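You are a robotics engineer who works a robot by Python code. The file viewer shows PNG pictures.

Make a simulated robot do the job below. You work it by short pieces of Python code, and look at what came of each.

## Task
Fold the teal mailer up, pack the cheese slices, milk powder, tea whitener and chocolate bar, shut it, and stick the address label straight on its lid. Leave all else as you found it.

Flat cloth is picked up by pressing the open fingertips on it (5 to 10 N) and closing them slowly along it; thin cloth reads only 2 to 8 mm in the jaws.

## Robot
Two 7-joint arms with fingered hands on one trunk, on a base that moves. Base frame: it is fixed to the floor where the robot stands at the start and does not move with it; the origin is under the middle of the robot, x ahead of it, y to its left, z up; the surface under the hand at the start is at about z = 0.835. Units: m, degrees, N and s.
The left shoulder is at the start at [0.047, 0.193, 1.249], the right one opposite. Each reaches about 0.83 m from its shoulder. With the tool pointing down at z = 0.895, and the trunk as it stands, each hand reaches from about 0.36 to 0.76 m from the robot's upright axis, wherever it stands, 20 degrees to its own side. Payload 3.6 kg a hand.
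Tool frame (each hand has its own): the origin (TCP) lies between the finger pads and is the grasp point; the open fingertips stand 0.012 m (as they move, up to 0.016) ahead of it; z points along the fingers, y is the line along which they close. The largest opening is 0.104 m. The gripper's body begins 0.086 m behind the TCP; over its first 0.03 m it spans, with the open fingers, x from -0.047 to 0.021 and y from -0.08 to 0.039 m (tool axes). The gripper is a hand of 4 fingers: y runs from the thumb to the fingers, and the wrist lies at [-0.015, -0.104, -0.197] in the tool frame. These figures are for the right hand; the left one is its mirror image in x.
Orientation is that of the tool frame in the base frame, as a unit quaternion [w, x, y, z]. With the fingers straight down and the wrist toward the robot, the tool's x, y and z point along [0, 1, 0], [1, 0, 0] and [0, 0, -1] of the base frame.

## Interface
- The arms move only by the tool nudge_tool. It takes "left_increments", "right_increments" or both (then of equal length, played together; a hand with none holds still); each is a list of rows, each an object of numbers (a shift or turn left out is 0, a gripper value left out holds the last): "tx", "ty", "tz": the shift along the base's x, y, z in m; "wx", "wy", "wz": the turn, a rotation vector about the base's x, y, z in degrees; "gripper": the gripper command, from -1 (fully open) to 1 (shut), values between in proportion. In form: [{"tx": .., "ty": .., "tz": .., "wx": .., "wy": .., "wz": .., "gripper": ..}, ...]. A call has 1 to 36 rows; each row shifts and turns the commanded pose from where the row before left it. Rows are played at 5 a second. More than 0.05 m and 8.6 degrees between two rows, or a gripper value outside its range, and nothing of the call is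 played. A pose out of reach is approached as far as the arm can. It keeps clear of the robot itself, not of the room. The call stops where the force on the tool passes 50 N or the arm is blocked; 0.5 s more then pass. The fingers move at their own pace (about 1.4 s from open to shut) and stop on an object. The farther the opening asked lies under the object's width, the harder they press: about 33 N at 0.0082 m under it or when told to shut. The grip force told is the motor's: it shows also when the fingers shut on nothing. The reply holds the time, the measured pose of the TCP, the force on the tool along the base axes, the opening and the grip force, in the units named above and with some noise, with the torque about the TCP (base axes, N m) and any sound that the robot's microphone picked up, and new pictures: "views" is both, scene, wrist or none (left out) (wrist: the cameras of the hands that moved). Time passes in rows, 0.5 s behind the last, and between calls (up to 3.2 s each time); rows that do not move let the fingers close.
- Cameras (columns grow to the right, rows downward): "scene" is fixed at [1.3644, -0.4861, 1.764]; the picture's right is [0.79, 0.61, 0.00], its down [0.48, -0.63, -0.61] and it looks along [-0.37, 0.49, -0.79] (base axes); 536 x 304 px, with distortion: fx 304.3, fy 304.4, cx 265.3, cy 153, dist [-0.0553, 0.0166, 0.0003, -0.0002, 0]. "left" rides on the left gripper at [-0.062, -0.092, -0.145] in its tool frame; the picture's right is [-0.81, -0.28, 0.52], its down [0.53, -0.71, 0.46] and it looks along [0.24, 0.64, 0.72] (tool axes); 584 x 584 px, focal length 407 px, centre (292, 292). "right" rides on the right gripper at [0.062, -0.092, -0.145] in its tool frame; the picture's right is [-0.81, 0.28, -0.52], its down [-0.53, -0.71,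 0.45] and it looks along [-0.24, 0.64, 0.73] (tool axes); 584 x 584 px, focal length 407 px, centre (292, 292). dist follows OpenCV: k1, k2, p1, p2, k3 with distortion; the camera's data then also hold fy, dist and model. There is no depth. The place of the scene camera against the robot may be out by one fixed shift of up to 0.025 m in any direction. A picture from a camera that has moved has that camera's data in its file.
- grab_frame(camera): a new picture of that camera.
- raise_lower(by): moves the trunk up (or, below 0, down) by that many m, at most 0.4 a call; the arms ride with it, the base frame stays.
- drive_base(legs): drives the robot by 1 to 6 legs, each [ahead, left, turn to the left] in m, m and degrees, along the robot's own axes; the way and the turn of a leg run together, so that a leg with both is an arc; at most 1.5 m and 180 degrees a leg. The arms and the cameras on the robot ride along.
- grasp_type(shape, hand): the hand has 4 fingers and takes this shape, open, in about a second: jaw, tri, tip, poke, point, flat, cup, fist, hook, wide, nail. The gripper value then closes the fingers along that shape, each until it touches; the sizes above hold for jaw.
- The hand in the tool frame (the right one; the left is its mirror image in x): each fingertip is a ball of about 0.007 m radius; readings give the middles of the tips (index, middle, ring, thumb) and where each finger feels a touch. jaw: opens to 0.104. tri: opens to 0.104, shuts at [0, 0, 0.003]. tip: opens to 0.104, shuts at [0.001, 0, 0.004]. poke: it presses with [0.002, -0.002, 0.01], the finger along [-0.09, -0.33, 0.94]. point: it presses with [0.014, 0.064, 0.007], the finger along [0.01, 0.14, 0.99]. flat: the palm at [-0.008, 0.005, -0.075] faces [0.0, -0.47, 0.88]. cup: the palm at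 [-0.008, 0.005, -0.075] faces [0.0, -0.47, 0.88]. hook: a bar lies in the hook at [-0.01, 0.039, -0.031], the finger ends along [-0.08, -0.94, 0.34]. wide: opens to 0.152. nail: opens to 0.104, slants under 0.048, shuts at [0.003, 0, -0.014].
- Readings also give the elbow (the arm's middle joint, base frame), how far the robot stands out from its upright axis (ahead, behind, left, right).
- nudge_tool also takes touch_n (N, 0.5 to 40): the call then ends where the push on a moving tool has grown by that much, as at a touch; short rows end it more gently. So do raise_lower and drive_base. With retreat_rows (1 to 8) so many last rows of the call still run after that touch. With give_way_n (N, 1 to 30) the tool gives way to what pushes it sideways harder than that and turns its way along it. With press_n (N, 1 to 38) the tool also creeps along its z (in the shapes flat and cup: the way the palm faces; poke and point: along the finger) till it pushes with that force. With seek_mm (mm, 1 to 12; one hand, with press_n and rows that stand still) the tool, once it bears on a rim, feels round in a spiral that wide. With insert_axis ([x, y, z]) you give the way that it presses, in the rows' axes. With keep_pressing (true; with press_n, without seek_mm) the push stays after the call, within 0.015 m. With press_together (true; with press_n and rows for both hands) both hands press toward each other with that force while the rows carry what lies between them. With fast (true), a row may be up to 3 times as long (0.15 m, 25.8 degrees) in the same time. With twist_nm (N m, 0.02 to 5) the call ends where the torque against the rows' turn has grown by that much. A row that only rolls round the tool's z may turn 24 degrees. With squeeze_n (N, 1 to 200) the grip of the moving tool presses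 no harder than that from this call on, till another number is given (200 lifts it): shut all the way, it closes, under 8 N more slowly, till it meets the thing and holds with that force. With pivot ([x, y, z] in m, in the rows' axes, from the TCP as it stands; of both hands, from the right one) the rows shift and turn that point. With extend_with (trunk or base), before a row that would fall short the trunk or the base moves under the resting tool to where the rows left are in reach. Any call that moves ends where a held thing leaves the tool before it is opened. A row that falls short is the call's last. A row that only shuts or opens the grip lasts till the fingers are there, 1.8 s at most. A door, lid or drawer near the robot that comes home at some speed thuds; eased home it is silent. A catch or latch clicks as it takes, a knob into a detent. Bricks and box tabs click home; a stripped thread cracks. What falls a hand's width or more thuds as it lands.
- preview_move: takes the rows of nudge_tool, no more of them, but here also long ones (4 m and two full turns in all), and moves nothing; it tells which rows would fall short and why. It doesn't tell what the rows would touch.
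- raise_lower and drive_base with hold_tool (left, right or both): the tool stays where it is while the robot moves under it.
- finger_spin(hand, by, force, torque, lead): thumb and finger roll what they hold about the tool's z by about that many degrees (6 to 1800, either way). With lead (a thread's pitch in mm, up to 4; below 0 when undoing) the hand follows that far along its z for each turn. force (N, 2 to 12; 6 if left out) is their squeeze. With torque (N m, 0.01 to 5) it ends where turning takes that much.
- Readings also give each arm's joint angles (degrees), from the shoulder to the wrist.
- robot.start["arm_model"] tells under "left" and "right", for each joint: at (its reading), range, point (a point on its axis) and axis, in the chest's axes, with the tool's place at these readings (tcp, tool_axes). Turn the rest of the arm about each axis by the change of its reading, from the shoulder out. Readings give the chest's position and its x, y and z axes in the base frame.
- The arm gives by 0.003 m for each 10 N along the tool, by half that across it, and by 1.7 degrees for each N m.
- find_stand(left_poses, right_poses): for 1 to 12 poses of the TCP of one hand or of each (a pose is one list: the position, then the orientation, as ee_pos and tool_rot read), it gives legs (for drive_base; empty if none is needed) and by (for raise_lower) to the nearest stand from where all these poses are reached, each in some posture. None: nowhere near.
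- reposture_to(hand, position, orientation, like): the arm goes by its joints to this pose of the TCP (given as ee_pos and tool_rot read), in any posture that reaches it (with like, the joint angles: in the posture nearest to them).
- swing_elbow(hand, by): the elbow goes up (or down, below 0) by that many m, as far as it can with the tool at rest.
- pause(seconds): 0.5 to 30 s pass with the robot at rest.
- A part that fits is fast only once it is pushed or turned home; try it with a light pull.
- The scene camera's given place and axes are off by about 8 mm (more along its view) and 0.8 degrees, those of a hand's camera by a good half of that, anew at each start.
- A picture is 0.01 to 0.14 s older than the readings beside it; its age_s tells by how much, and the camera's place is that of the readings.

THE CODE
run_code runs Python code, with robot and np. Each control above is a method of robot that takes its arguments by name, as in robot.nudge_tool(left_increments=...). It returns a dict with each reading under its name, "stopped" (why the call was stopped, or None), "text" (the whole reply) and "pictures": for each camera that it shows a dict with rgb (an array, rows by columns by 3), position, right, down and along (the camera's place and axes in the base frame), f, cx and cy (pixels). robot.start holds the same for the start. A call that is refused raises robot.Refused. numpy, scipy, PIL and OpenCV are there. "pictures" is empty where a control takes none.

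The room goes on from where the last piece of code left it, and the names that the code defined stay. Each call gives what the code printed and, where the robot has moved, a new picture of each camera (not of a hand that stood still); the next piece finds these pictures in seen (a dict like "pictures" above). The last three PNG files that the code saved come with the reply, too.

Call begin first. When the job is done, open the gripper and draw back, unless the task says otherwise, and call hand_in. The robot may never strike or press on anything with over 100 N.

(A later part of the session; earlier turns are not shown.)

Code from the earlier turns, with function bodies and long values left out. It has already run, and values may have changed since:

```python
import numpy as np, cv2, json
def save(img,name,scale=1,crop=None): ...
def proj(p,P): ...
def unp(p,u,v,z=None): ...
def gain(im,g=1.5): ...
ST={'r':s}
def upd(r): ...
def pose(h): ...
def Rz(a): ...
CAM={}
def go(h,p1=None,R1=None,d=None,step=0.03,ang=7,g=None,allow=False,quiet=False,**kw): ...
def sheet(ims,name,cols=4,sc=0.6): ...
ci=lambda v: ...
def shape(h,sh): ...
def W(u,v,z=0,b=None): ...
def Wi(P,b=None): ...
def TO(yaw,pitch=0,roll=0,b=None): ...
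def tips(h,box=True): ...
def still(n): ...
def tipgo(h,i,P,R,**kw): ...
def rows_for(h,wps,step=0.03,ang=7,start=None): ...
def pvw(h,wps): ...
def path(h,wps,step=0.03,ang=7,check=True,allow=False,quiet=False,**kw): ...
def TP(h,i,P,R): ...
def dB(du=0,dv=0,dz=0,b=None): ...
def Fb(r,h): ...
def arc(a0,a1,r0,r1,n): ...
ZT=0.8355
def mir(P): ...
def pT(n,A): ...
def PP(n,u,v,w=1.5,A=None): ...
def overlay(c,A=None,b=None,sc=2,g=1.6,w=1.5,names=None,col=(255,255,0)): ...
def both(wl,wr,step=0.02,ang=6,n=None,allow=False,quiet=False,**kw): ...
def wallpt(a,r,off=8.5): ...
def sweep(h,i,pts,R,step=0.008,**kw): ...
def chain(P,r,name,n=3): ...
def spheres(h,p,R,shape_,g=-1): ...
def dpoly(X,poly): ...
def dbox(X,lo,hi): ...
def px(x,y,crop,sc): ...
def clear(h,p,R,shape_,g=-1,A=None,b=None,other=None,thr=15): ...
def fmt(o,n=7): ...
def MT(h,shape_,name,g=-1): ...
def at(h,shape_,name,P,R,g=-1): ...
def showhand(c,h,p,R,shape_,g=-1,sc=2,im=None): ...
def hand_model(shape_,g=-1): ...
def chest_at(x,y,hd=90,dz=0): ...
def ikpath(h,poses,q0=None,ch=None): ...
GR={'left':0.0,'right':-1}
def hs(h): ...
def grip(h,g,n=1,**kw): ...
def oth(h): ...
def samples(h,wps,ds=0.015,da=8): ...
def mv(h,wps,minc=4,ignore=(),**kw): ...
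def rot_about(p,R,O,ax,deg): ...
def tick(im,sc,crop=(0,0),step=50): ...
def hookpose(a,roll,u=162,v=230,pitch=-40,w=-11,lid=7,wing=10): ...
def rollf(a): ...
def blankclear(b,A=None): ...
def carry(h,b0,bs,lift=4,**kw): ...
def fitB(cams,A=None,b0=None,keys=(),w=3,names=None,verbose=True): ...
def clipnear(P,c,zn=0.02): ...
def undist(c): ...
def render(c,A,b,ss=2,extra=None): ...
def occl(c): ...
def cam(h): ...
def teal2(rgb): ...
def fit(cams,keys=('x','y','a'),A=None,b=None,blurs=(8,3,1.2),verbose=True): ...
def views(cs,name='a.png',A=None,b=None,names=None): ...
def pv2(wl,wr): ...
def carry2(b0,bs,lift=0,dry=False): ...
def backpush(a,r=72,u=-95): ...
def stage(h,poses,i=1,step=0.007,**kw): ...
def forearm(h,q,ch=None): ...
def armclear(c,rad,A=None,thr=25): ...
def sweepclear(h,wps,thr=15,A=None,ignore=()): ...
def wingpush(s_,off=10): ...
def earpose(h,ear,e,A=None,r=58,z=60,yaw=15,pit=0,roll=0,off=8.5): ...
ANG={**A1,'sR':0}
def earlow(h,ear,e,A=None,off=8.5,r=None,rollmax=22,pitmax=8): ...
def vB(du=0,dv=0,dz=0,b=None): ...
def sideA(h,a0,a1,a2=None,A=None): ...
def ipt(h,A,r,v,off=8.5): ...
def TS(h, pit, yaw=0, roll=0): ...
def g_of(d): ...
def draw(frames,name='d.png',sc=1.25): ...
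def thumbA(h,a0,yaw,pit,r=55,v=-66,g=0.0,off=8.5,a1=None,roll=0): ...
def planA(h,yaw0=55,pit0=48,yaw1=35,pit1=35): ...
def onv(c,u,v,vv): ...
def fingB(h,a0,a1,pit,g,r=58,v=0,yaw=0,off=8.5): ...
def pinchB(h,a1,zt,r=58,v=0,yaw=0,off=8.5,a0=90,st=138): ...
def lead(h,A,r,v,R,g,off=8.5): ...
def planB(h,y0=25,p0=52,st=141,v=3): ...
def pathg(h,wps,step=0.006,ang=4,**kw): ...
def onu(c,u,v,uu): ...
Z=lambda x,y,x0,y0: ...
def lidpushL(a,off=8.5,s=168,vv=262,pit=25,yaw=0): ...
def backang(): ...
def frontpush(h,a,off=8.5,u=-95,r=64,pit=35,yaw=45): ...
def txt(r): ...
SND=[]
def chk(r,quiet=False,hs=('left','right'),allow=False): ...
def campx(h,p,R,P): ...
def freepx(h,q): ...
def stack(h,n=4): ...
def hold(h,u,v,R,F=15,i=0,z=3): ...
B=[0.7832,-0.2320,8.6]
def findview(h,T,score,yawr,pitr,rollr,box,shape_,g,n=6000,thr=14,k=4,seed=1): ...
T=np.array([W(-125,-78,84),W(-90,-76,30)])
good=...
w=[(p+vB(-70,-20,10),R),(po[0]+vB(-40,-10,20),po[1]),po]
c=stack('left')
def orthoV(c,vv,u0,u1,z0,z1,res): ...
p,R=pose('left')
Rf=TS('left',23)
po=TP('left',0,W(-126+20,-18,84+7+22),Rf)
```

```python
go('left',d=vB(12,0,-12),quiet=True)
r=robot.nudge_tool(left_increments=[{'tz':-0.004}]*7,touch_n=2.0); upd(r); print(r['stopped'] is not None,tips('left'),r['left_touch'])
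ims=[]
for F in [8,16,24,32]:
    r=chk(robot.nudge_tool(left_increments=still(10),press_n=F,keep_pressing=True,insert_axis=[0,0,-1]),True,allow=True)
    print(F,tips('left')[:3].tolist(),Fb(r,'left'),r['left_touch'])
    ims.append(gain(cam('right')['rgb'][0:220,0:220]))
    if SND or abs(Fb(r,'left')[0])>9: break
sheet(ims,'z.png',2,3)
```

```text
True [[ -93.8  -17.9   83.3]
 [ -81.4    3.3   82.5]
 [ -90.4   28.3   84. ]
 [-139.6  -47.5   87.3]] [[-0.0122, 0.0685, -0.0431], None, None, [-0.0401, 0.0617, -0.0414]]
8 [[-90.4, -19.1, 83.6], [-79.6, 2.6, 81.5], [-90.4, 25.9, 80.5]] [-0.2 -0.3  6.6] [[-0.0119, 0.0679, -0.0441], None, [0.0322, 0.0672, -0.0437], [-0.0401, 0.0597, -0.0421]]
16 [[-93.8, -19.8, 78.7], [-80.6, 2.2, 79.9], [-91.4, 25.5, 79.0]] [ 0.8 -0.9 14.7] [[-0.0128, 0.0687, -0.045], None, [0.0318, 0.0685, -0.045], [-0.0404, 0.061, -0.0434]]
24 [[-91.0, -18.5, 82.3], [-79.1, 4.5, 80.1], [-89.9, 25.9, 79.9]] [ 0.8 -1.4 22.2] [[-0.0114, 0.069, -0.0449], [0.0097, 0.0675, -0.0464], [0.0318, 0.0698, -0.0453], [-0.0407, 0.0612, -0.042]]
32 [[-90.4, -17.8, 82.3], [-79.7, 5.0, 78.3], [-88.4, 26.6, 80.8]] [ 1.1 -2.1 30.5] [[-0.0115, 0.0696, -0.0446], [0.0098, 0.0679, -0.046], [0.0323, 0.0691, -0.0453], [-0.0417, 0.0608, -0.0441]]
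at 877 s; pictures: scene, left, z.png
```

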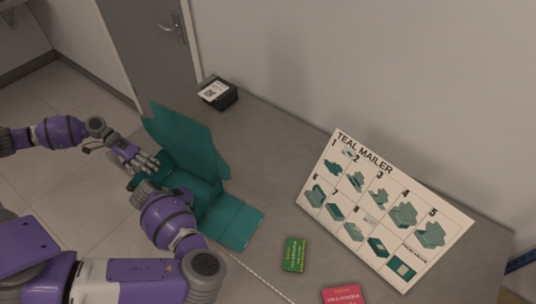

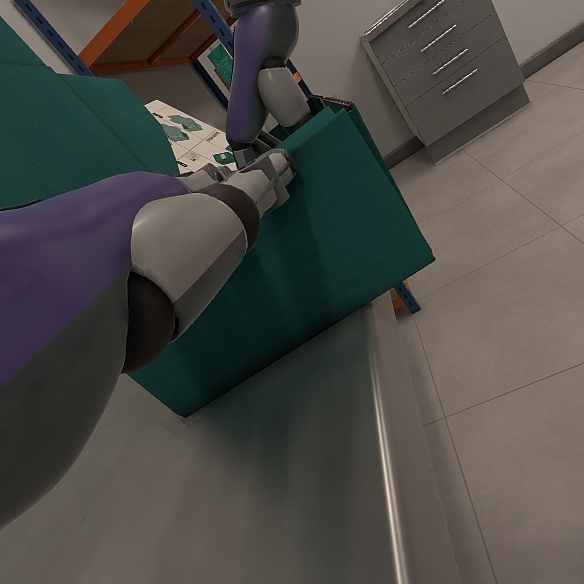

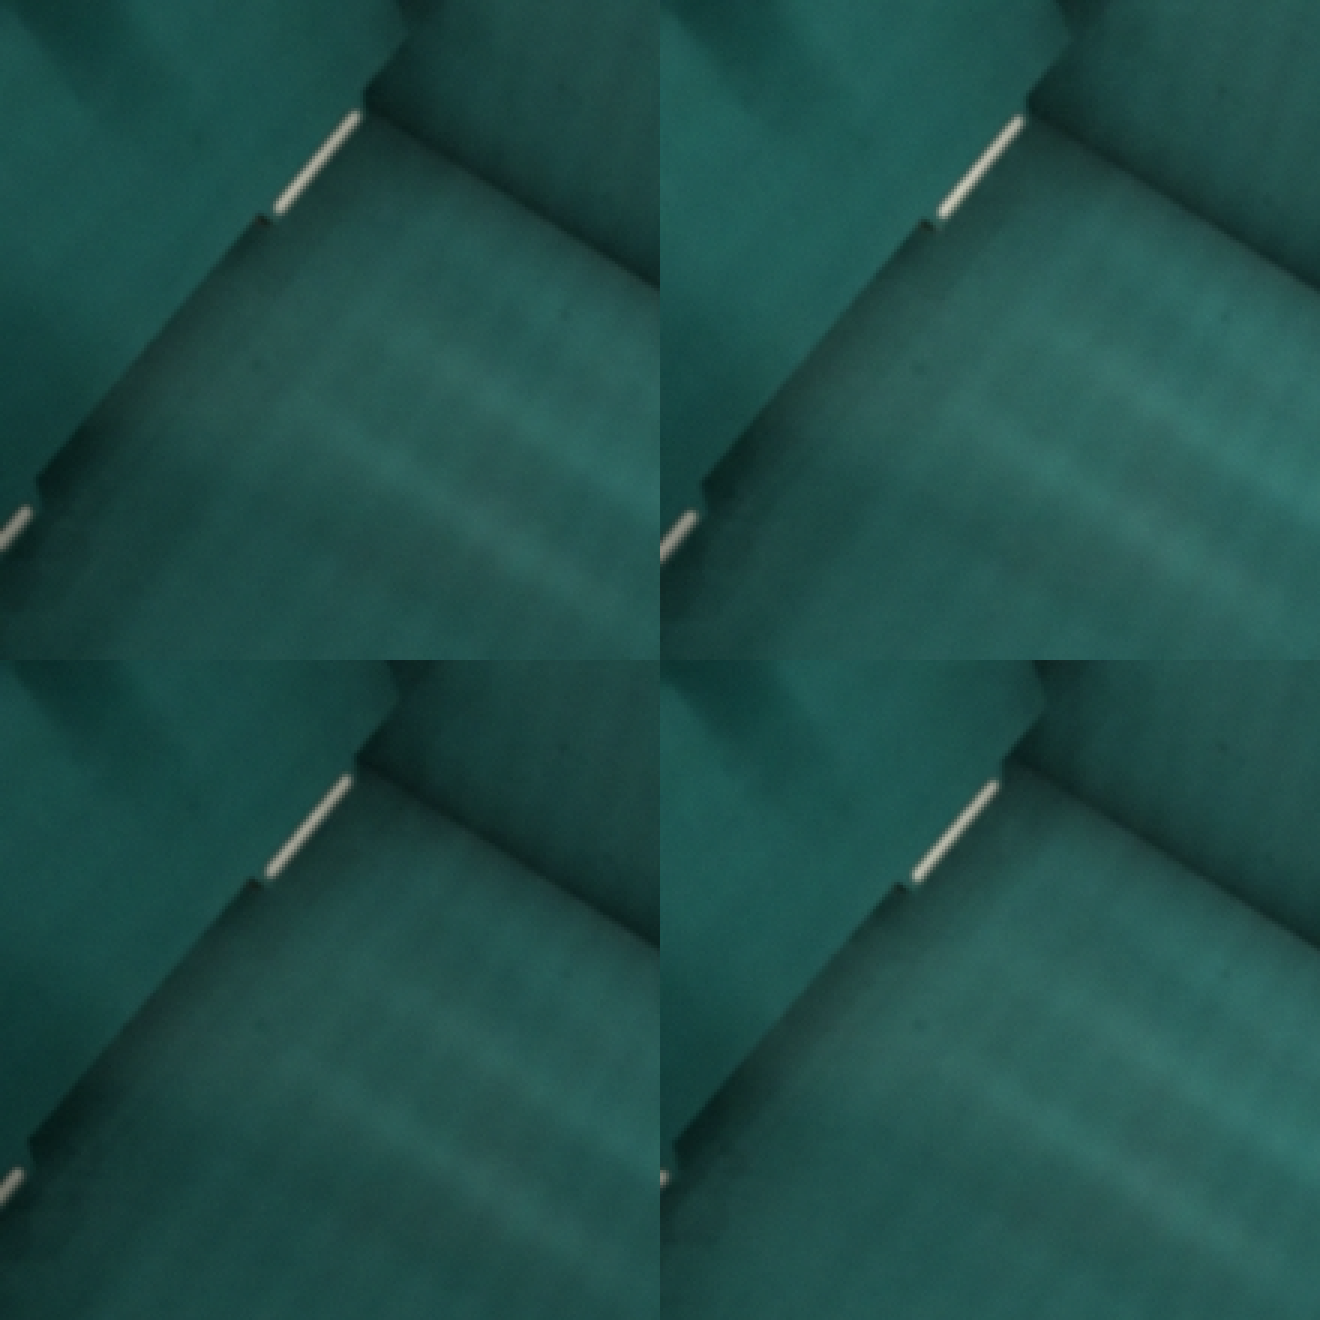

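```python
def touchB(h):
    p,R=pose(h); return [None if t is None else np.round(Wi(p+R@np.array(t)),1).tolist() for t in ST['r'].get(h+'_touch') or []]
print(touchB('left'))
go('left',d=[0,0,0.022],step=0.006,quiet=True,allow=True)
Rf=TS('left',28)
go('left',*TP('left',0,W(-101,-16,95),Rf),quiet=True)
r=robot.nudge_tool(left_increments=[{'tz':-0.003}]*7,touch_n=2.0); upd(r); print(r['stopped'] is not None,tips('left'),touchB('left'))
r=chk(robot.nudge_tool(left_increments=still(8),press_n=12,keep_pressing=True,insert_axis=[0,0,-1]),True,allow=True); print(Fb(r,'left'),touchB('left'))
ims=[gain(cam('right')['rgb'][0:220,0:220])]
for i in range(3):
    r=chk(robot.nudge_tool(left_increments=[dB(1.0,0,0)]*2+still(4),press_n=12,keep_pressing=True,insert_axis=[0,0,-1]),True,allow=True); print(Fb(r,'left'),touchB('left'))
    if Fb(r,'left')[0]<-2.5: break
ims.append(gain(cam('right')['rgb'][0:220,0:220]))
for F in [24,35]:
    r=chk(robot.nudge_tool(left_increments=still(12),press_n=F,keep_pressing=True,insert_axis=[0,0,-1]),True,allow=True)
    print(F,Fb(r,'left'),touchB('left'))
    ims.append(gain(cam('right')['rgb'][0:220,0:220]))
    if SND or abs(Fb(r,'left')[0])>9: break
sheet(ims,'z.png',2,3)
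```

```text
[[-123.4, -17.3, 86.2], [-125.3, 4.0, 86.9], [-123.7, 26.5, 87.0], [-131.5, -47.4, 81.6]]
True [[ -99.   -15.9   87.6]
 [ -89.5    7.    86.4]
 [ -98.9   29.6   86.5]
 [-145.1  -43.6   89. ]] [[-128.6, -16.5, 88.2], None, None, None]
[ 1.1 -0.4  9.6] [[-126.3, -14.0, 88.4], [-126.8, 8.2, 88.5], [-127.0, 29.6, 88.0], None]
[ 0.1 -1.  12. ] [[-126.9, -17.0, 88.1], None, [-126.9, 26.8, 87.8], None]
[-0.3 -0.2 11.8] [[-126.8, -13.8, 87.7], None, [-126.1, 29.3, 86.7], None]
[ 0.1 -0.5 11.4] [[-123.8, -15.2, 87.4], None, [-123.7, 29.1, 87.3], None]
24 [ 2.  -0.6 21.9] [[-124.3, -16.4, 85.2], [-124.0, 5.4, 86.2], [-122.8, 27.6, 86.9], [-130.6, -45.2, 81.1]]
35 [ 6.2 -1.1 32.7] [[-121.8, -14.9, 84.0], [-122.1, 7.1, 84.6], [-122.5, 29.0, 84.4], [-130.1, -43.9, 77.9]]
at 895 s; pictures: scene, right, left, z.png
```

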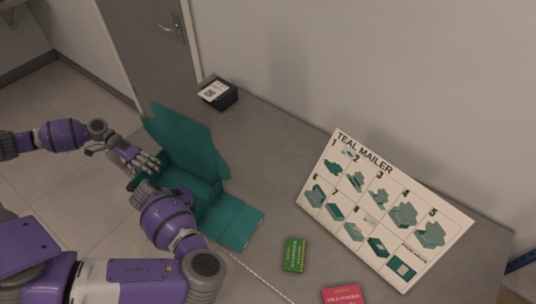

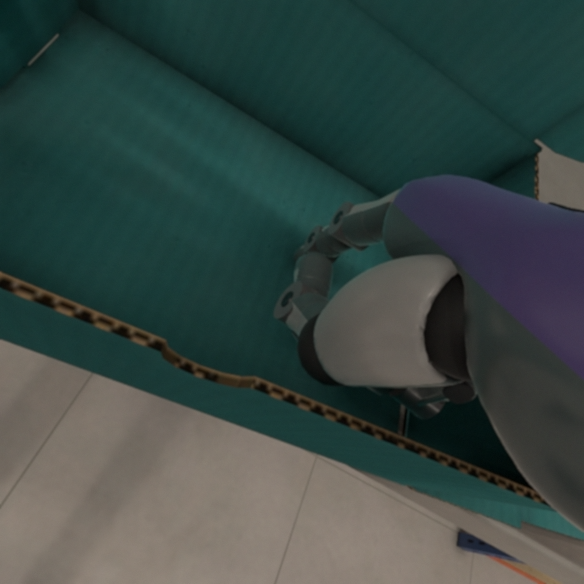

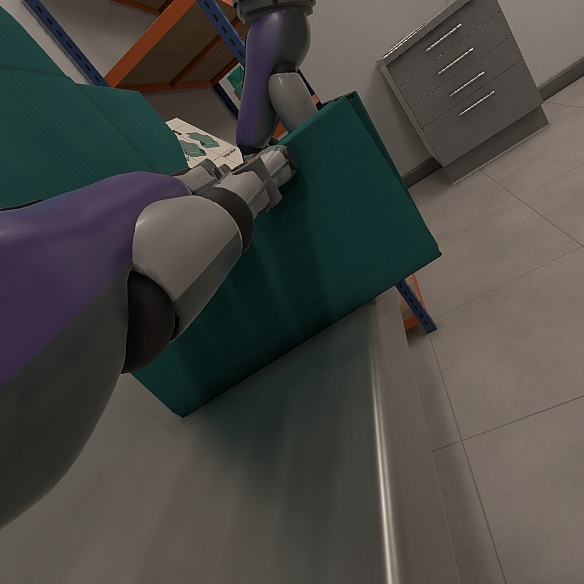

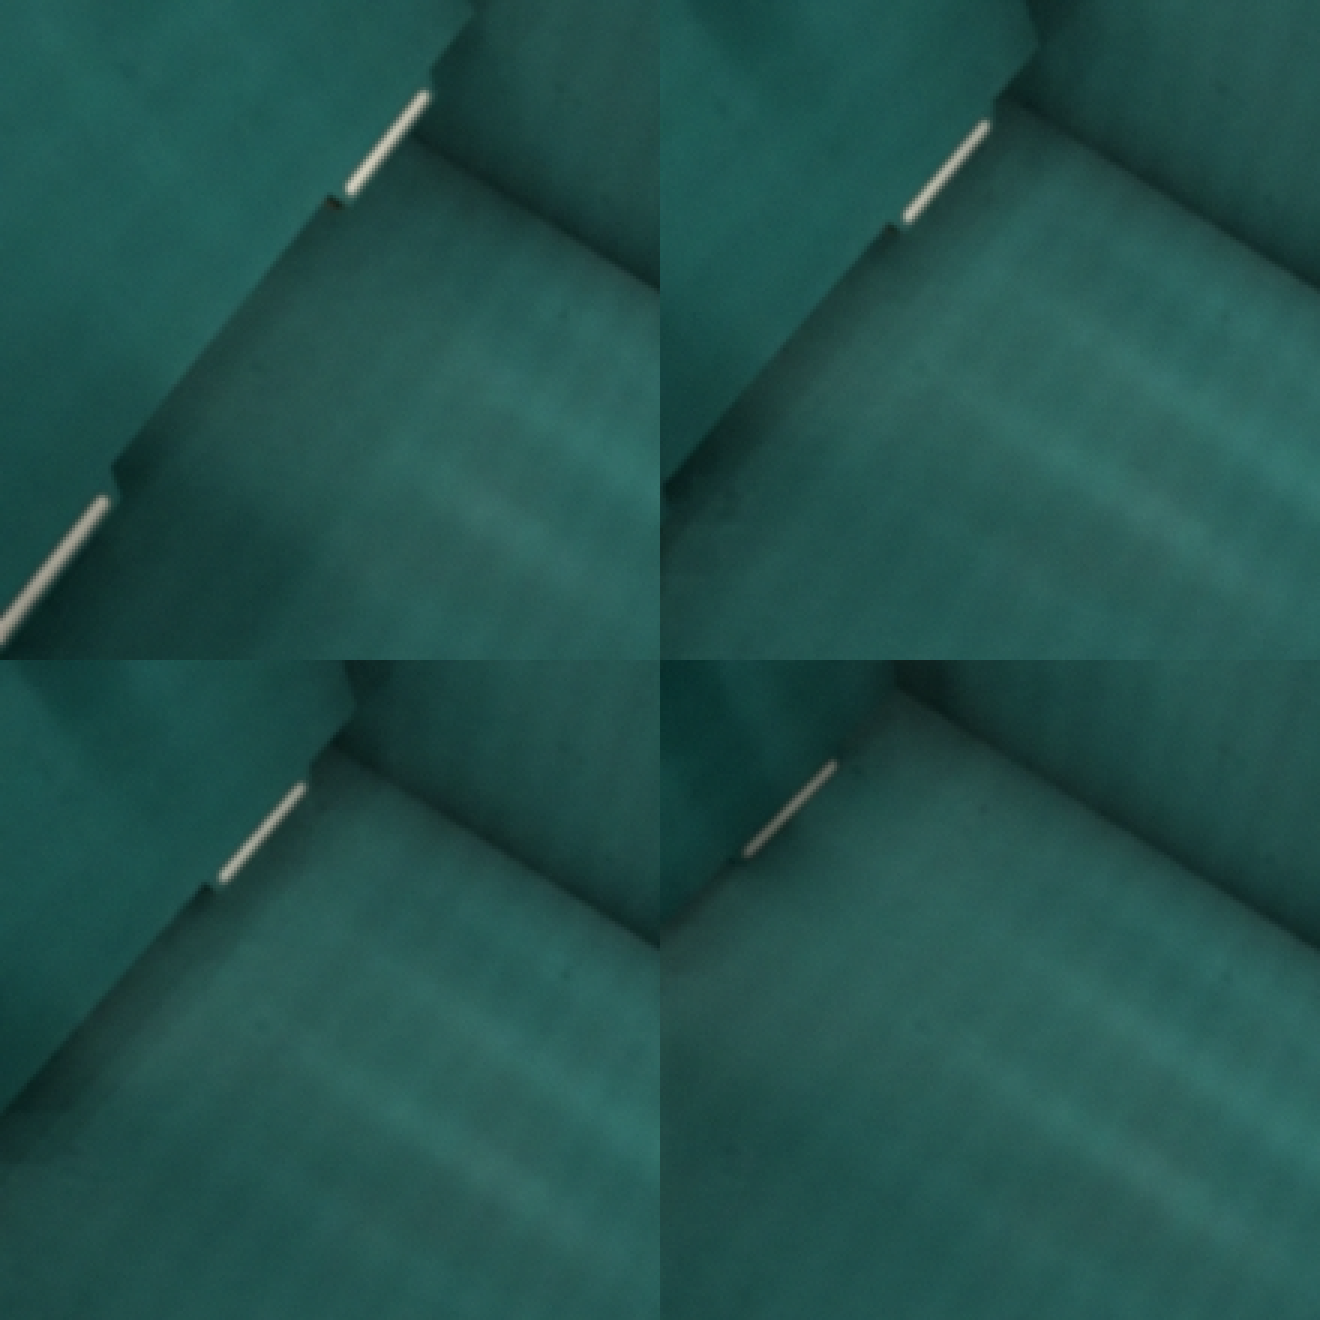

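```python
ims=[]
for i in range(4):
    r=chk(robot.nudge_tool(left_increments=[dB(1.0,0,0)]*2+still(10),press_n=36,keep_pressing=True,insert_axis=[0,0,-1]),True,allow=True); print(Fb(r,'left'),touchB('left'))
    ims.append(gain(cam('right')['rgb'][0:220,0:220]))
    if SND or Fb(r,'left')[0]<-1.0: break
r=chk(robot.pause(seconds=10),True); print(Fb(r,'left'),touchB('left'))
ims.append(gain(cam('right')['rgb'][0:220,0:220]))
sheet(ims,'z.png',3,2.5)
```

```text
[ 4.1 -1.1 36.3] [[-122.3, -15.2, 84.6], [-122.2, 6.3, 84.6], [-122.2, 28.7, 84.7], [-130.4, -44.4, 80.3]]
[ 0.9 -1.5 36.1] [[-121.3, -14.3, 85.4], [-120.2, 7.6, 85.3], [-120.0, 29.1, 85.6], [-128.8, -42.8, 80.2]]
[-2.6 -1.4 35.9] [[-120.9, -13.9, 85.7], None, [-121.6, 29.3, 84.6], [-128.7, -43.1, 80.9]]
[-2.6 -1.1 35.7] [[-121.9, -14.6, 85.5], [-123.1, 6.7, 85.3], [-122.4, 29.3, 85.3], [-129.5, -43.8, 80.4]]
at 913 s; pictures: scene, right, z.png
```

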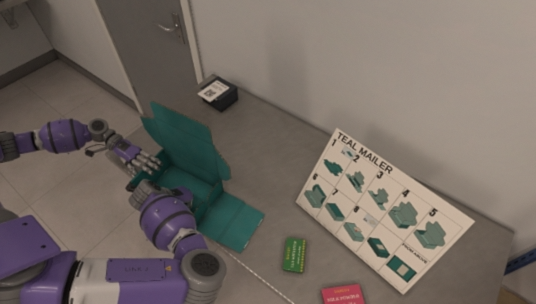

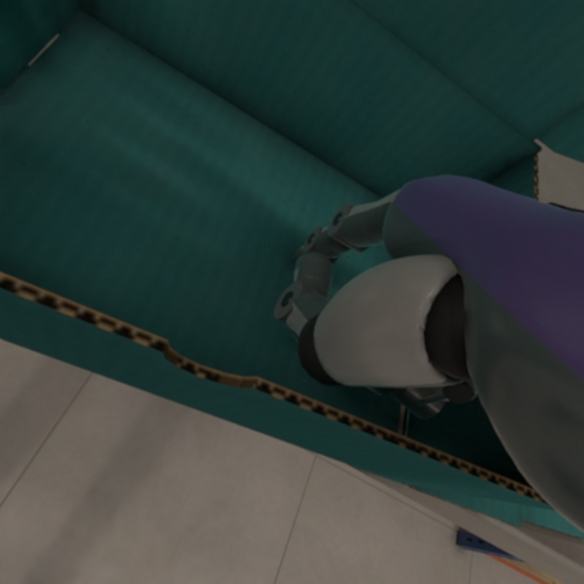

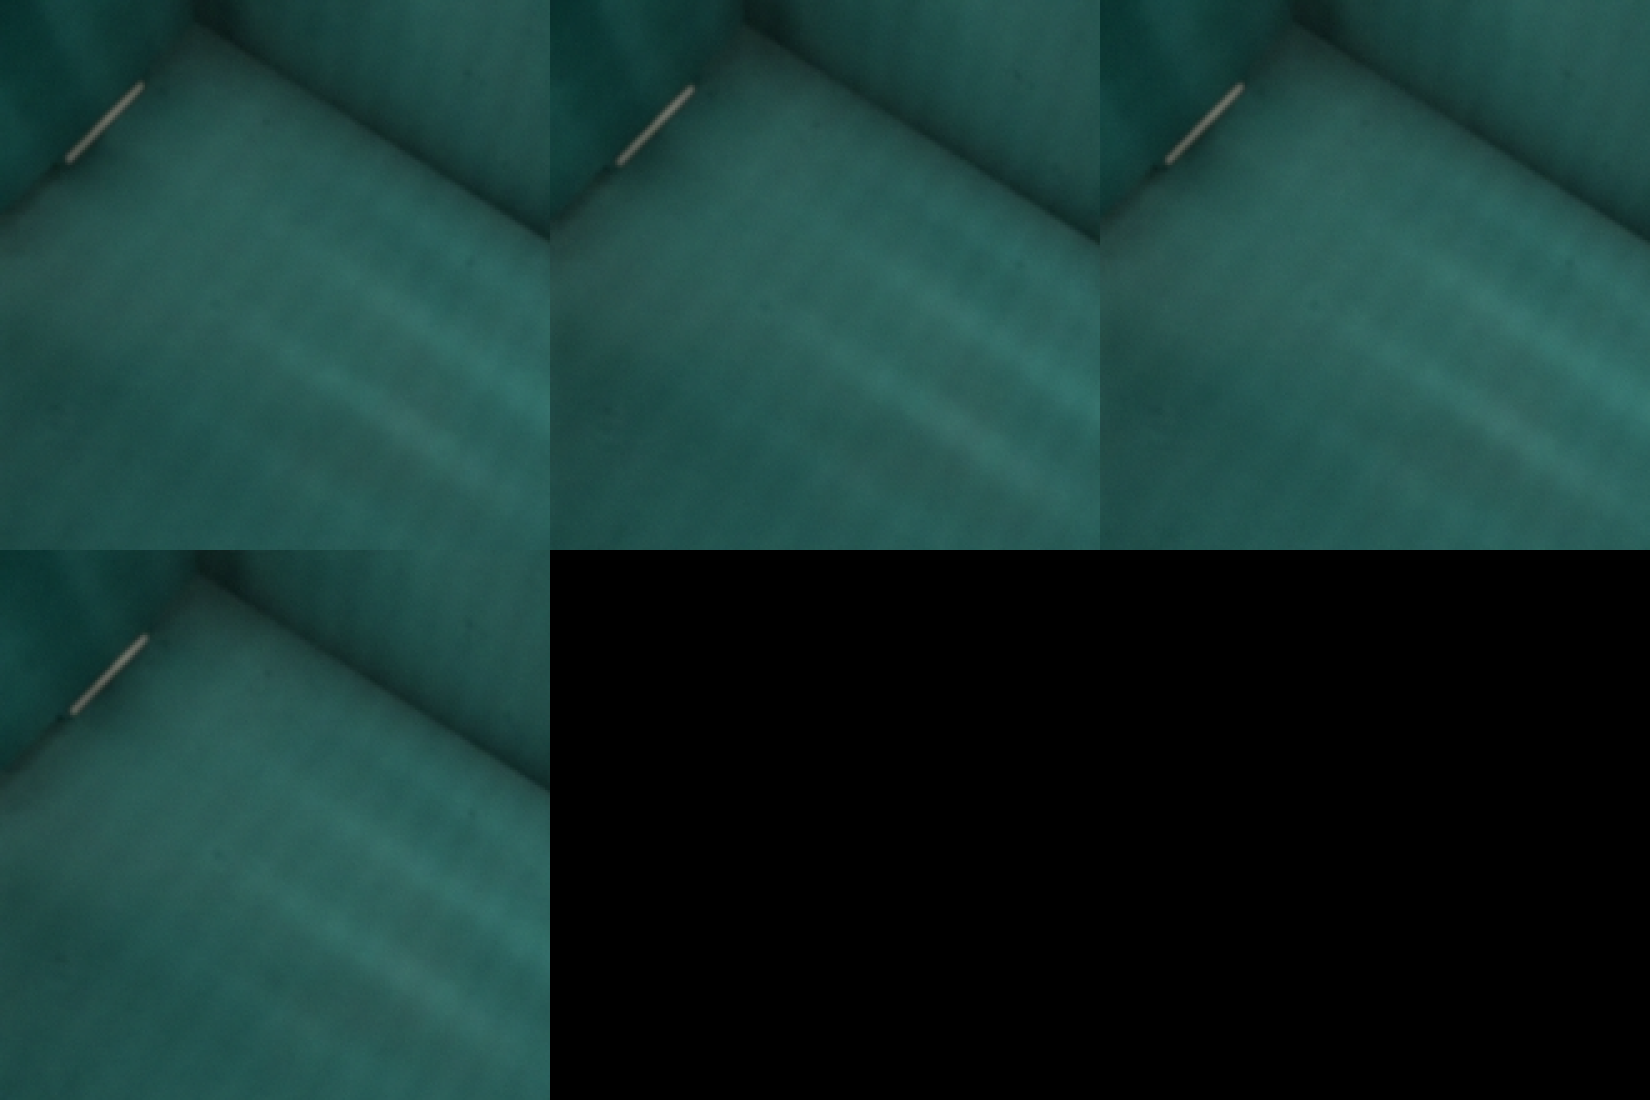

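```python
c=cam('right'); print('tab',np.round(Wi(unp(c,43,50,ZT+0.0045)),1))
ANG.update(sL=90,tL=78,iL=90)
res=[]
p,R=pose('right')
for v in [-45,-30,-10]:
  for yaw in [130,145,160,175]:
    for pit in [15,25,35]:
        Rr=TO(yaw,pit,0); m=40; worst=''
        for s_ in [95,114]:
            po=at('right','point','index',W(-s_,v,22),Rr)
            o_=[x for x in clear('right',*po,'point',-1,other=hs('left'),thr=40) if not (x[2].startswith('index') and x[1] in('tL','iL','sL','efL','ebL','base','table'))]
            if o_ and o_[0][0]<m: m=o_[0][0]; worst=fmt(o_,3)
        res.append((m,v,yaw,pit,worst))
res.sort(key=lambda a:-a[0])
for a in res[:10]: print(a)
```

```text
tab [-107.6   44.3    4.5]
(9, -30, 160, 15, '9:other/index 10:front/thumb 12:other/palm')
(5, -10, 160, 25, '5:efR/wrist 7:front/wrist 10:base/thumb')
(4, -45, 175, 15, '4:other/palm 6:other/ring 10:other/middle')
(4, -45, 175, 25, '4:front/cam 6:efR/wrist 10:base/thumb')
(2, -30, 175, 15, '2:other/palm 4:other/ring 4:other/index')
(1, -30, 175, 25, '1:front/cam 4:efR/cam 8:efR/wrist')
(-1, -10, 145, 15, '-1:other/index 4:front/thumb 10:other/palm')
(-2, -10, 175, 15, '-2:other/middle -1:other/index 1:other/palm')
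(-3, -10, 160, 15, '-3:other/index 3:other/middle 5:other/palm')
(-3, -10, 175, 25, '-3:front/cam 0:efR/cam 10:base/thumb')
at 913 s; pictures: none, as the robot has not moved
```

```python
rng=np.random.default_rng(0); res=[]
def evalpush(v,z,yaw,pit,roll):
    Rr=TO(yaw,pit,roll); m=40; worst=''
    for s_ in [95,115]:
        po=at('right','point','index',W(-s_,v,z),Rr)
        o_=[x for x in clear('right',*po,'point',-1,other=hs('left'),thr=40) if not (x[2].startswith('index') and x[1] in('tL','iL','sL','efL','ebL','base','table'))]
        if o_ and o_[0][0]<m: m=o_[0][0]; worst=fmt(o_,4)
    return m,worst
x=np.array([-30,24,160,15,0.]); m,w_=evalpush(*x)
for i in range(160):
    y=x+rng.normal(0,1,5)*[6,3,5,3,5]; y[1]=np.clip(y[1],16,32)
    m2,w2=evalpush(*y)
    if m2>=m: x,m,w_=y,m2,w2
print(np.round(x),m,w_)
Rr=TO(*x[2:]); p,R=pose('right')
pp=lambda s_,dz=0:at('right','point','index',W(-s_,x[0],x[1]+dz),Rr)
wr=[(p+[0,0,0.035],R),pp(30,20),pp(92)]
print(fmt(sweepclear('right',wr,25)),pvw('right',wr+[pp(116)]))
```

```text
[-41.  28. 175.  23. -14.] 13 13:front/thumb 15:front/palm 15:front/cam 17:base/thumb
1:front/thumb 10:base/index_tip 10:iL/index_tip 13:table/index_tip 16:efR/wrist every row is in reach
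at 913 s; pictures: scene
```

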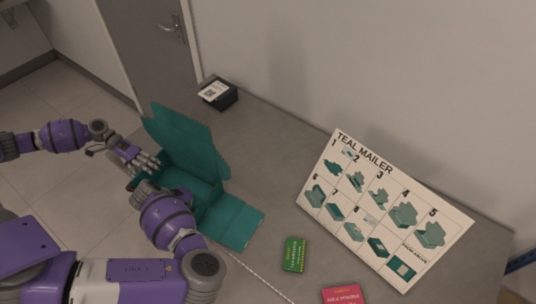

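```python
mid=at('right','point','index',W(-30,-25,62),Rr)
wr=[(p+[0,0,0.05],R),mid,pp(70,8),pp(92)]
mv('right',wr,step=0.015,minc=5)
for s_ in [98,103,107,111,114,117,120]:
    r=path('right',[pp(s_)],step=0.002,quiet=True,check=False); r=chk(robot.pause(seconds=0.5),True)
    print(s_,tips('right')[0],Fb(r,'right'),touchB('right')[0],'L',Fb(r,'left'))
    if SND or np.linalg.norm(Fb(r,'right'))>13: break
c=cam('right'); save(gain(c['rgb']),'z.png',2)
```

```text
right clear: 4:front/thumb 10:iL/index_tip 11:base/index_tip 14:table/index_tip 17:efR/wrist
Traceback (most recent call last):
  File "code151", line 3, in <module>
    mv('right',wr,step=0.015,minc=5)
    ~~^^^^^^^^^^^^^^^^^^^^^^^^^^^^^^
  File "code41", line 25, in mv
    if o_ and o_[0][0]<minc: raise Stop('too close')
                             ^^^^^^^^^^^^^^^^^^^^^^^
Stop: too close
at 913 s; pictures: none, as the robot has not moved
```

```python
mid0=at('right','point','index',W(0,0,105),TO(135,5,-5))
mid=at('right','point','index',W(-35,-25,75),Rr)
wr=[(p+[0,0,0.07],R),mid0,mid,pp(70,8),pp(92)]
mv('right',wr,step=0.015,minc=5)
for s_ in [98,103,107,111,114,117,120]:
    r=path('right',[pp(s_)],step=0.002,quiet=True,check=False); r=chk(robot.pause(seconds=0.5),True)
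    print(s_,tips('right')[0],Fb(r,'right'),touchB('right')[0],'L',Fb(r,'left'))
    if SND or np.linalg.norm(Fb(r,'right'))>13: break
c=cam('right'); save(gain(c['rgb']),'z.png',2)
```

```text
right clear: 4:front/thumb 10:iL/index_tip 13:base/index_tip 16:table/index_tip 17:efR/wrist
Traceback (most recent call last):
  File "code152", line 4, in <module>
    mv('right',wr,step=0.015,minc=5)
    ~~^^^^^^^^^^^^^^^^^^^^^^^^^^^^^^
  File "code41", line 25, in mv
    if o_ and o_[0][0]<minc: raise Stop('too close')
                             ^^^^^^^^^^^^^^^^^^^^^^^
Stop: too close
at 913 s; pictures: none, as the robot has not moved
```

```python
for w in [(p,R)]+wr: print(np.round(Wi(w[0])),fmt(clear('right',*w,'point',-1,other=hs('left'),thr=20),4))
```

```text
[ 49. -60.  18.] -1:base/index_tip 1:front/thumb 2:table/index_tip 3:base/index
[ 49. -60.  88.] 
[ 54. -33. 101.] 
[ 24. -11.  55.] 
[-11. -26.  16.] 14:front/thumb 17:efR/wrist 20:front/palm
[-33. -26.   8.] 10:iL/index_tip 12:iL/index 13:front/thumb 15:front/palm
at 913 s; pictures: none, as the robot has not moved
```

```python
mv('right',wr,step=0.015,minc=2)
for s_ in [98,103,107,111,114,117,120]:
    r=path('right',[pp(s_)],step=0.002,quiet=True,check=False); r=chk(robot.pause(seconds=0.5),True)
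    print(s_,tips('right')[0],Fb(r,'right'),touchB('right')[0],'L',Fb(r,'left'))
    if SND or np.linalg.norm(Fb(r,'right'))>13: break
c=cam('right'); save(gain(c['rgb']),'z.png',2)
```

```text
right clear: 4:front/thumb 10:iL/index_tip 13:base/index_tip 16:table/index_tip 17:efR/wrist
98 [-99.2 -41.1  26.2] [-0.3  0.1  0.2] [-107.3, -38.6, 25.0] L [-2.  -1.2 35.6]
103 [-102.8  -40.1   26.7] [ 1.1  0.1 -0.2] [-110.1, -44.6, 21.5] L [-3.6 -1.1 35.6]
107 [-101.1  -40.5   26.4] [ 7.6 -1.8  1.4] [-108.4, -40.6, 23.4] L [-3.9 -1.  35.3]
111 [-103.6  -39.6   27.3] [19.8 -2.5  3.3] [-111.2, -40.4, 24.3] L [-8.4  0.6 33.5]
at 928 s; pictures: scene, right, left, z.png
```

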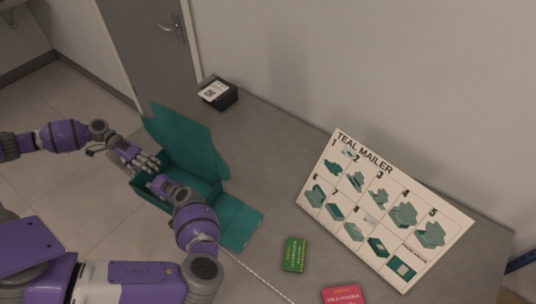

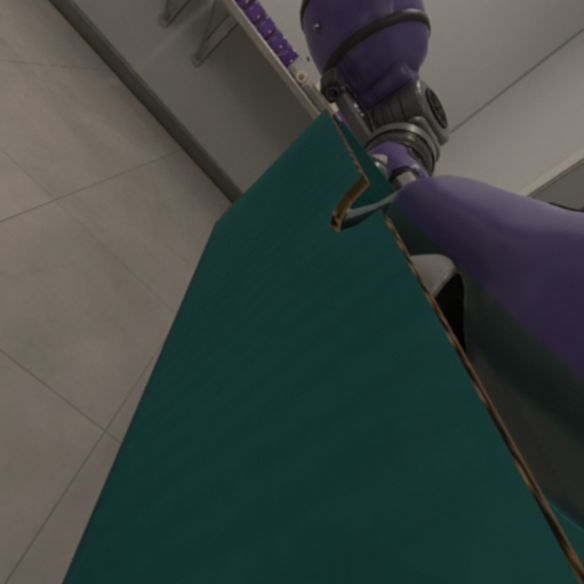

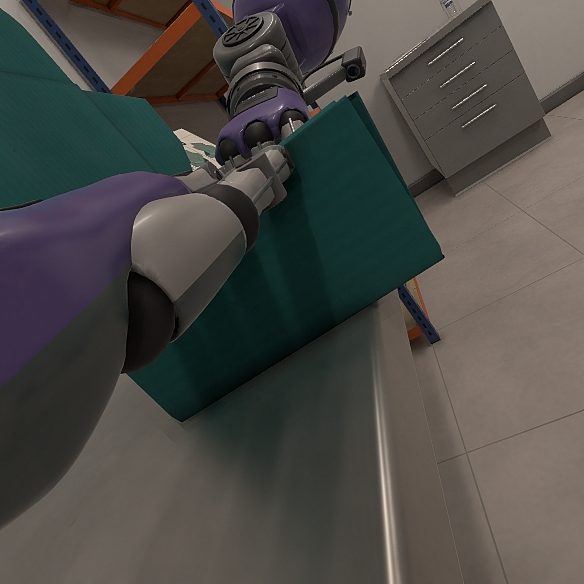

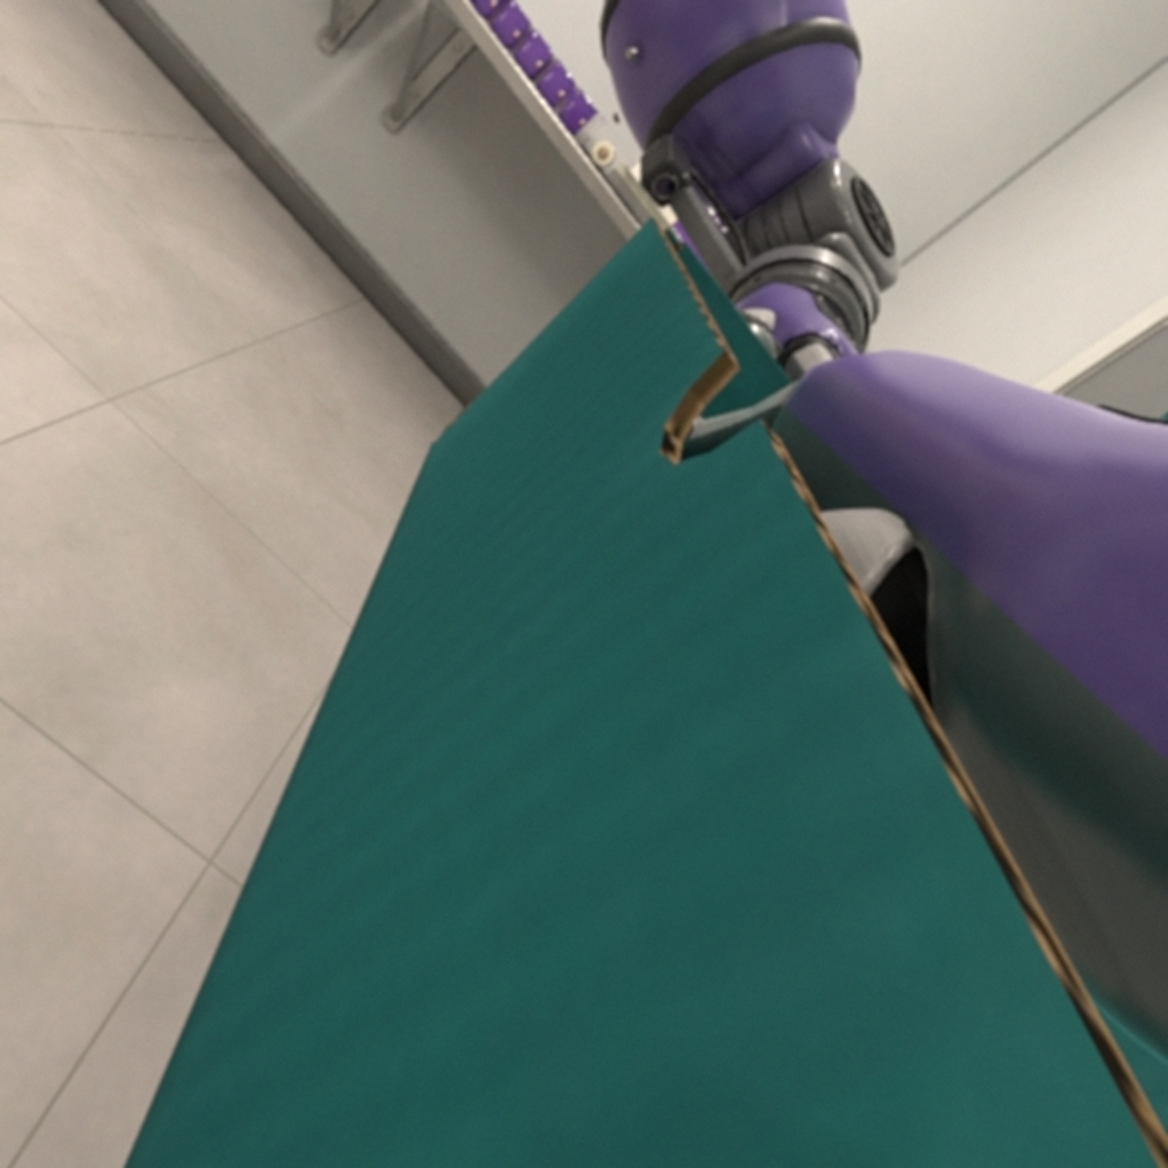

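```python
r=go('right',d=vB(5,0,0),step=0.002,quiet=True); r=chk(robot.pause(seconds=0.5),True); print(tips('right')[0],Fb(r,'right'),touchB('right')[0],'L',Fb(r,'left'))
r=chk(robot.nudge_tool(left_increments=still(12),press_n=16,keep_pressing=True,insert_axis=[0,0,-1]),True,allow=True); print(Fb(r,'left'),touchB('left'))
for i in range(9):
    r=go('right',d=vB(-2,0,0),step=0.001,quiet=True); r=chk(robot.pause(seconds=0.5),True)
    print(tips('right')[0],Fb(r,'right'),touchB('right')[0],'L',Fb(r,'left'))
    if SND or np.linalg.norm(Fb(r,'right'))>11: break
cl=cam('left'); A,b=fit([cl],['x','y','a'],ANG,B,blurs=(3,1.5)); views([cl,cam('scene')],'v.png',ANG,B)
```

```text
[-105.1  -41.    25.7] [15.6  1.  -3.4] [-113.0, -43.0, 24.6] L [-8.8 -1.2 37.4]
[-6.8  1.6 18.5] [[-123.3, -14.2, 85.8], [-123.1, 7.6, 84.1], [-122.8, 29.2, 84.3], [-132.6, -44.5, 79.3]]
[-104.7  -40.8   30.2] [13.5 -3.1  4.7] [-111.8, -40.2, 26.8] L [-7.3  1.8 17.9]
fit [ 0.7798 -0.2303  7.7669] {'front': 86.9, 'back': 87.2, 'wR': 20.2, 'lid': 0.3, 'efL': 89.5, 'efR': 92.5, 'ebR': 92.5, 'sR': 0.0, 'ebL': 90.4, 'sL': 90.0, 'tL': 78.0, 'iL': 90.0}
at 934 s; pictures: scene, left, v.png
```

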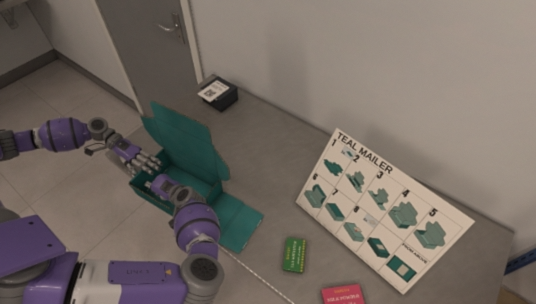

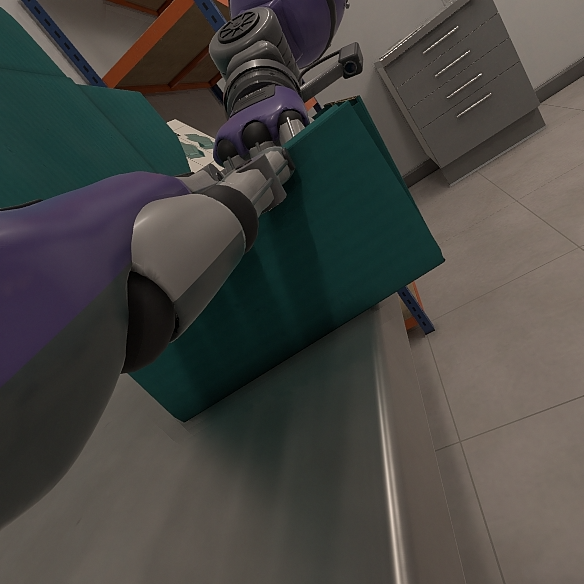

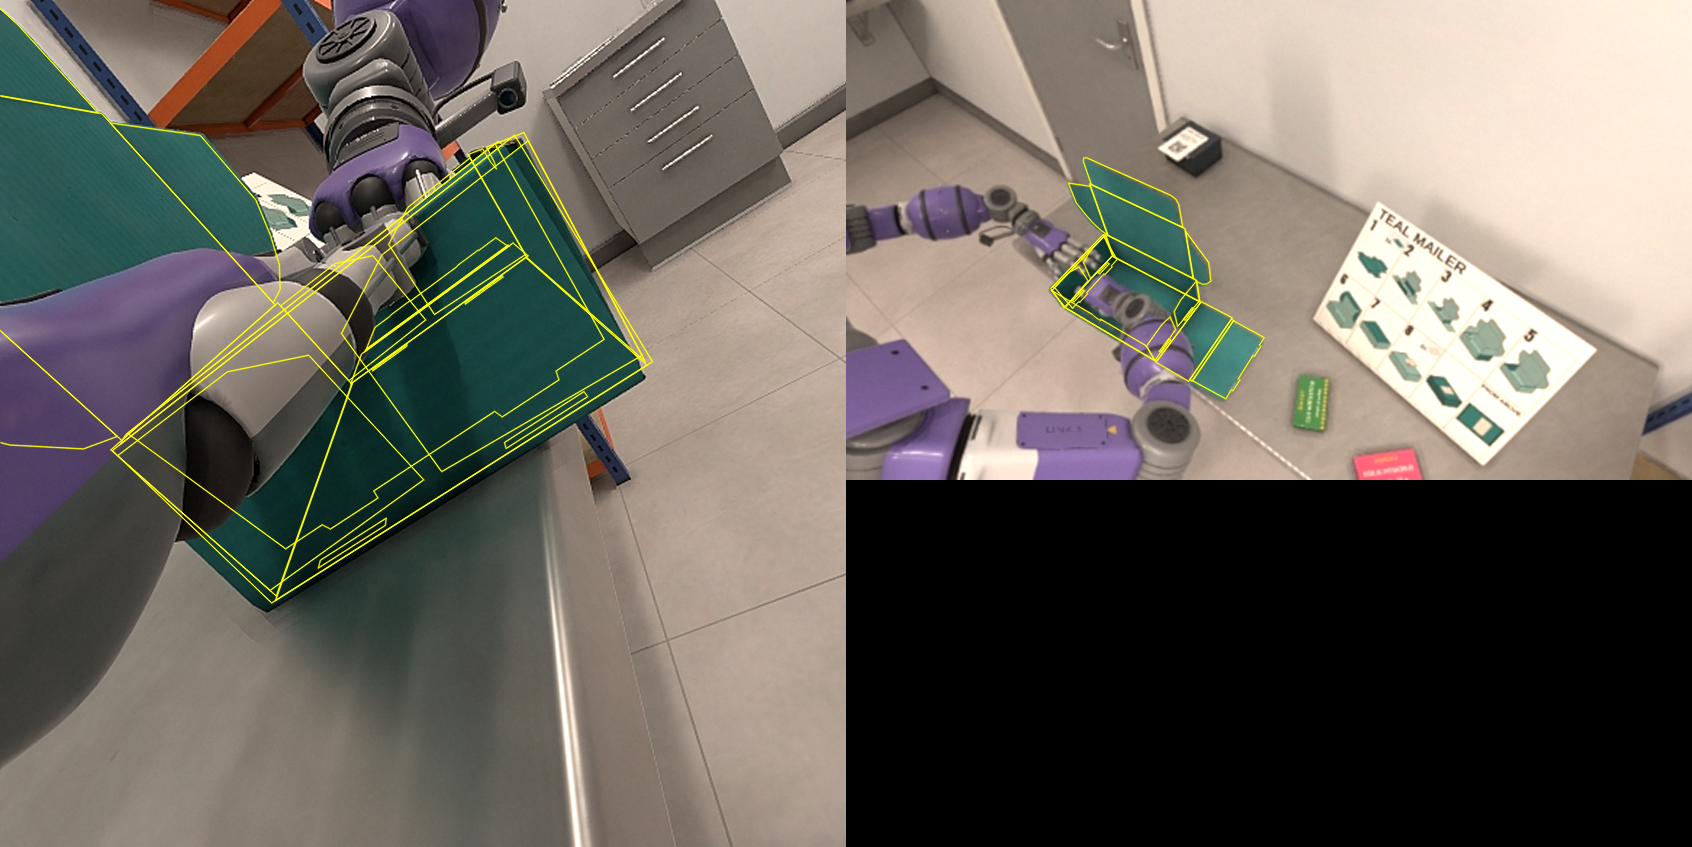

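```python
r=go('right',d=vB(14,0,0),step=0.003,quiet=True); r=chk(robot.pause(seconds=0.5),True); print(tips('right')[0],Fb(r,'right'),touchB('right')[0],'L',Fb(r,'left'))
r=chk(robot.nudge_tool(left_increments=still(15),press_n=36,keep_pressing=True,insert_axis=[0,0,-1]),True,allow=True); print(Fb(r,'left'),touchB('left'))
for i in range(4):
    r=chk(robot.pause(seconds=30),True); print(Fb(r,'left'),touchB('left'))
cl=cam('left'); A,b=fit([cl],['x','y','a'],ANG,B,blurs=(3,1.5))
```

```text
[-95.9 -39.8  29.9] [ 0.1  0.2 -0.1] [-101.2, -40.3, 25.5] L [-2.5  0.2 17. ]
[-3.3 -0.7 33.5] [[-121.4, -14.4, 86.1], None, [-121.6, 28.5, 87.3], [-130.5, -42.4, 81.4]]
[-3.4 -0.6 36. ] [[-121.1, -15.5, 84.7], [-121.5, 7.2, 83.6], [-121.2, 29.6, 83.9], [-128.8, -43.8, 78.0]]
[-1.9 -0.4 36.4] [[-122.0, -13.7, 83.6], [-122.9, 8.7, 85.3], [-122.5, 30.3, 84.9], [-130.0, -42.4, 78.5]]
[-1.2 -0.3 36.5] [[-121.7, -13.0, 85.3], [-123.0, 8.1, 84.7], [-122.6, 29.6, 85.2], [-129.8, -42.8, 78.0]]
[-1.2 -0.2 36.2] [[-122.3, -15.3, 86.2], [-122.5, 6.9, 86.3], [-123.3, 28.6, 84.8], [-129.3, -43.9, 77.7]]
fit [ 0.7826 -0.2271 10.0653] {'front': 86.9, 'back': 87.2, 'wR': 20.2, 'lid': 0.3, 'efL': 89.5, 'efR': 92.5, 'ebR': 92.5, 'sR': 0.0, 'ebL': 90.4, 'sL': 90.0, 'tL': 78.0, 'iL': 90.0}
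at 1060 s; pictures: scene, right, left
```

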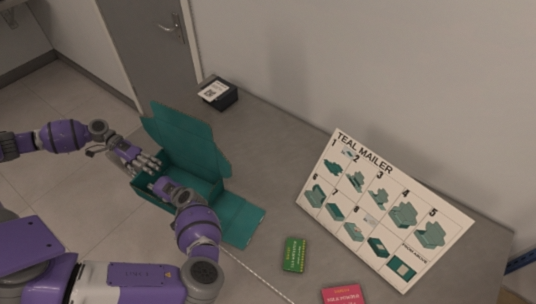

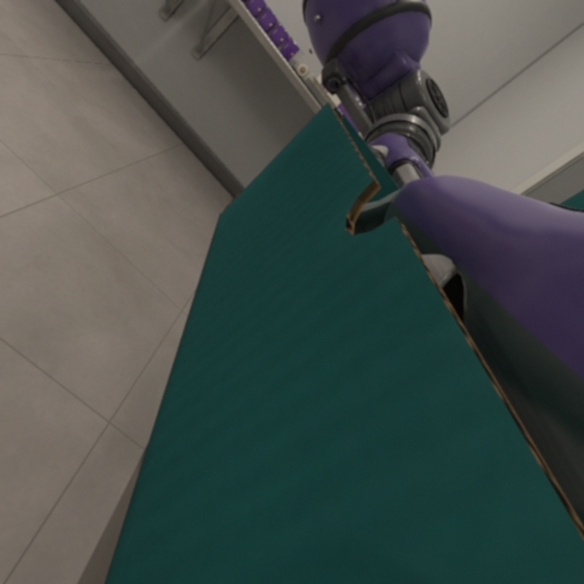

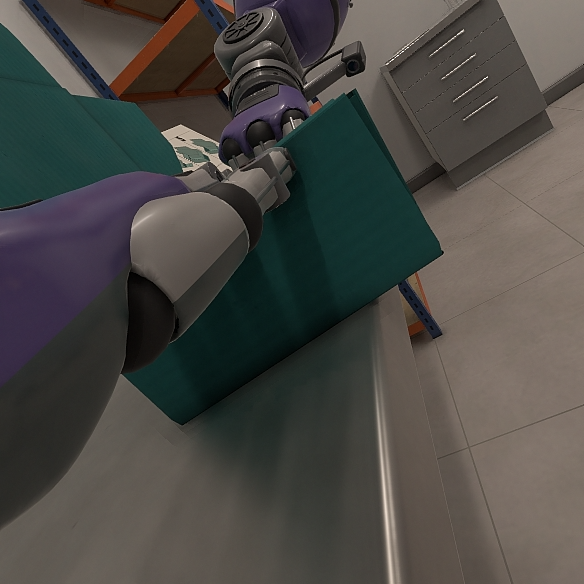

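```python
B=[0.7826,-0.2275,9.8]
print(fmt(clear('right',*pose('right'),'point',-1,other=hs('left'),thr=20)))
r=chk(robot.nudge_tool(left_increments=still(15),press_n=5,keep_pressing=True,insert_axis=[0,0,-1]),True,allow=True); print(Fb(r,'left'),touchB('left'))
for i in range(12):
    r=go('right',d=vB(-2,0,0),step=0.001,quiet=True); r=chk(robot.pause(seconds=0.5),True)
    print(tips('right')[0],Fb(r,'right'),touchB('right')[0],'L',Fb(r,'left'))
    if SND or np.linalg.norm(Fb(r,'right'))>4.0 or tips('right')[0][0]<-115: break
cl=cam('left'); A,b=fit([cl],['x','y','a'],ANG,B,blurs=(3,1.5))
```

```text
5:iL/index_tip 7:front/thumb 8:iL/index 10:front/palm 14:front/wrist 17:front/index 18:base/thumb
[-0.2  0.   9.7] [[-120.2, -18.1, 86.8], None, None, [-127.8, -41.5, 82.2]]
[-100.3  -42.8   29.8] [ 0.3 -0.3  0.2] [-105.6, -43.1, 25.4] L [-0.8 -0.2  5.8]
[-101.2  -44.3   26.2] [0.8 0.1 0.7] [-108.3, -46.7, 22.6] L [-0.9  0.   4.7]
[-103.   -44.    26.3] [ 0.7  0.3 -0.1] [-109.5, -48.0, 23.7] L [-1.3  0.5  3.7]
[-105.2  -44.8   27.7] [ 2.9 -1.5 -0. ] [-112.8, -46.4, 24.4] L [-1.3 -0.1  3.5]
[-107.6  -43.8   27.9] [3.3 0.4 0.3] [-114.6, -46.6, 23.8] L [-1.8 -0.5  5.8]
[-112.4  -45.9   29.3] [3.6 0.2 0. ] [-120.5, -48.3, 25.2] L [-2.   0.   4.1]
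[-112.6  -43.    28.6] [ 4.4 -0.8  1.7] [-120.6, -44.1, 25.8] L [-2.5  0.1  4.2]
fit [ 0.7803 -0.2252 10.8969] {'front': 86.9, 'back': 87.2, 'wR': 20.2, 'lid': 0.3, 'efL': 89.5, 'efR': 92.5, 'ebR': 92.5, 'sR': 0.0, 'ebL': 90.4, 'sL': 90.0, 'tL': 78.0, 'iL': 90.0}
at 1075 s; pictures: scene, right, left
```

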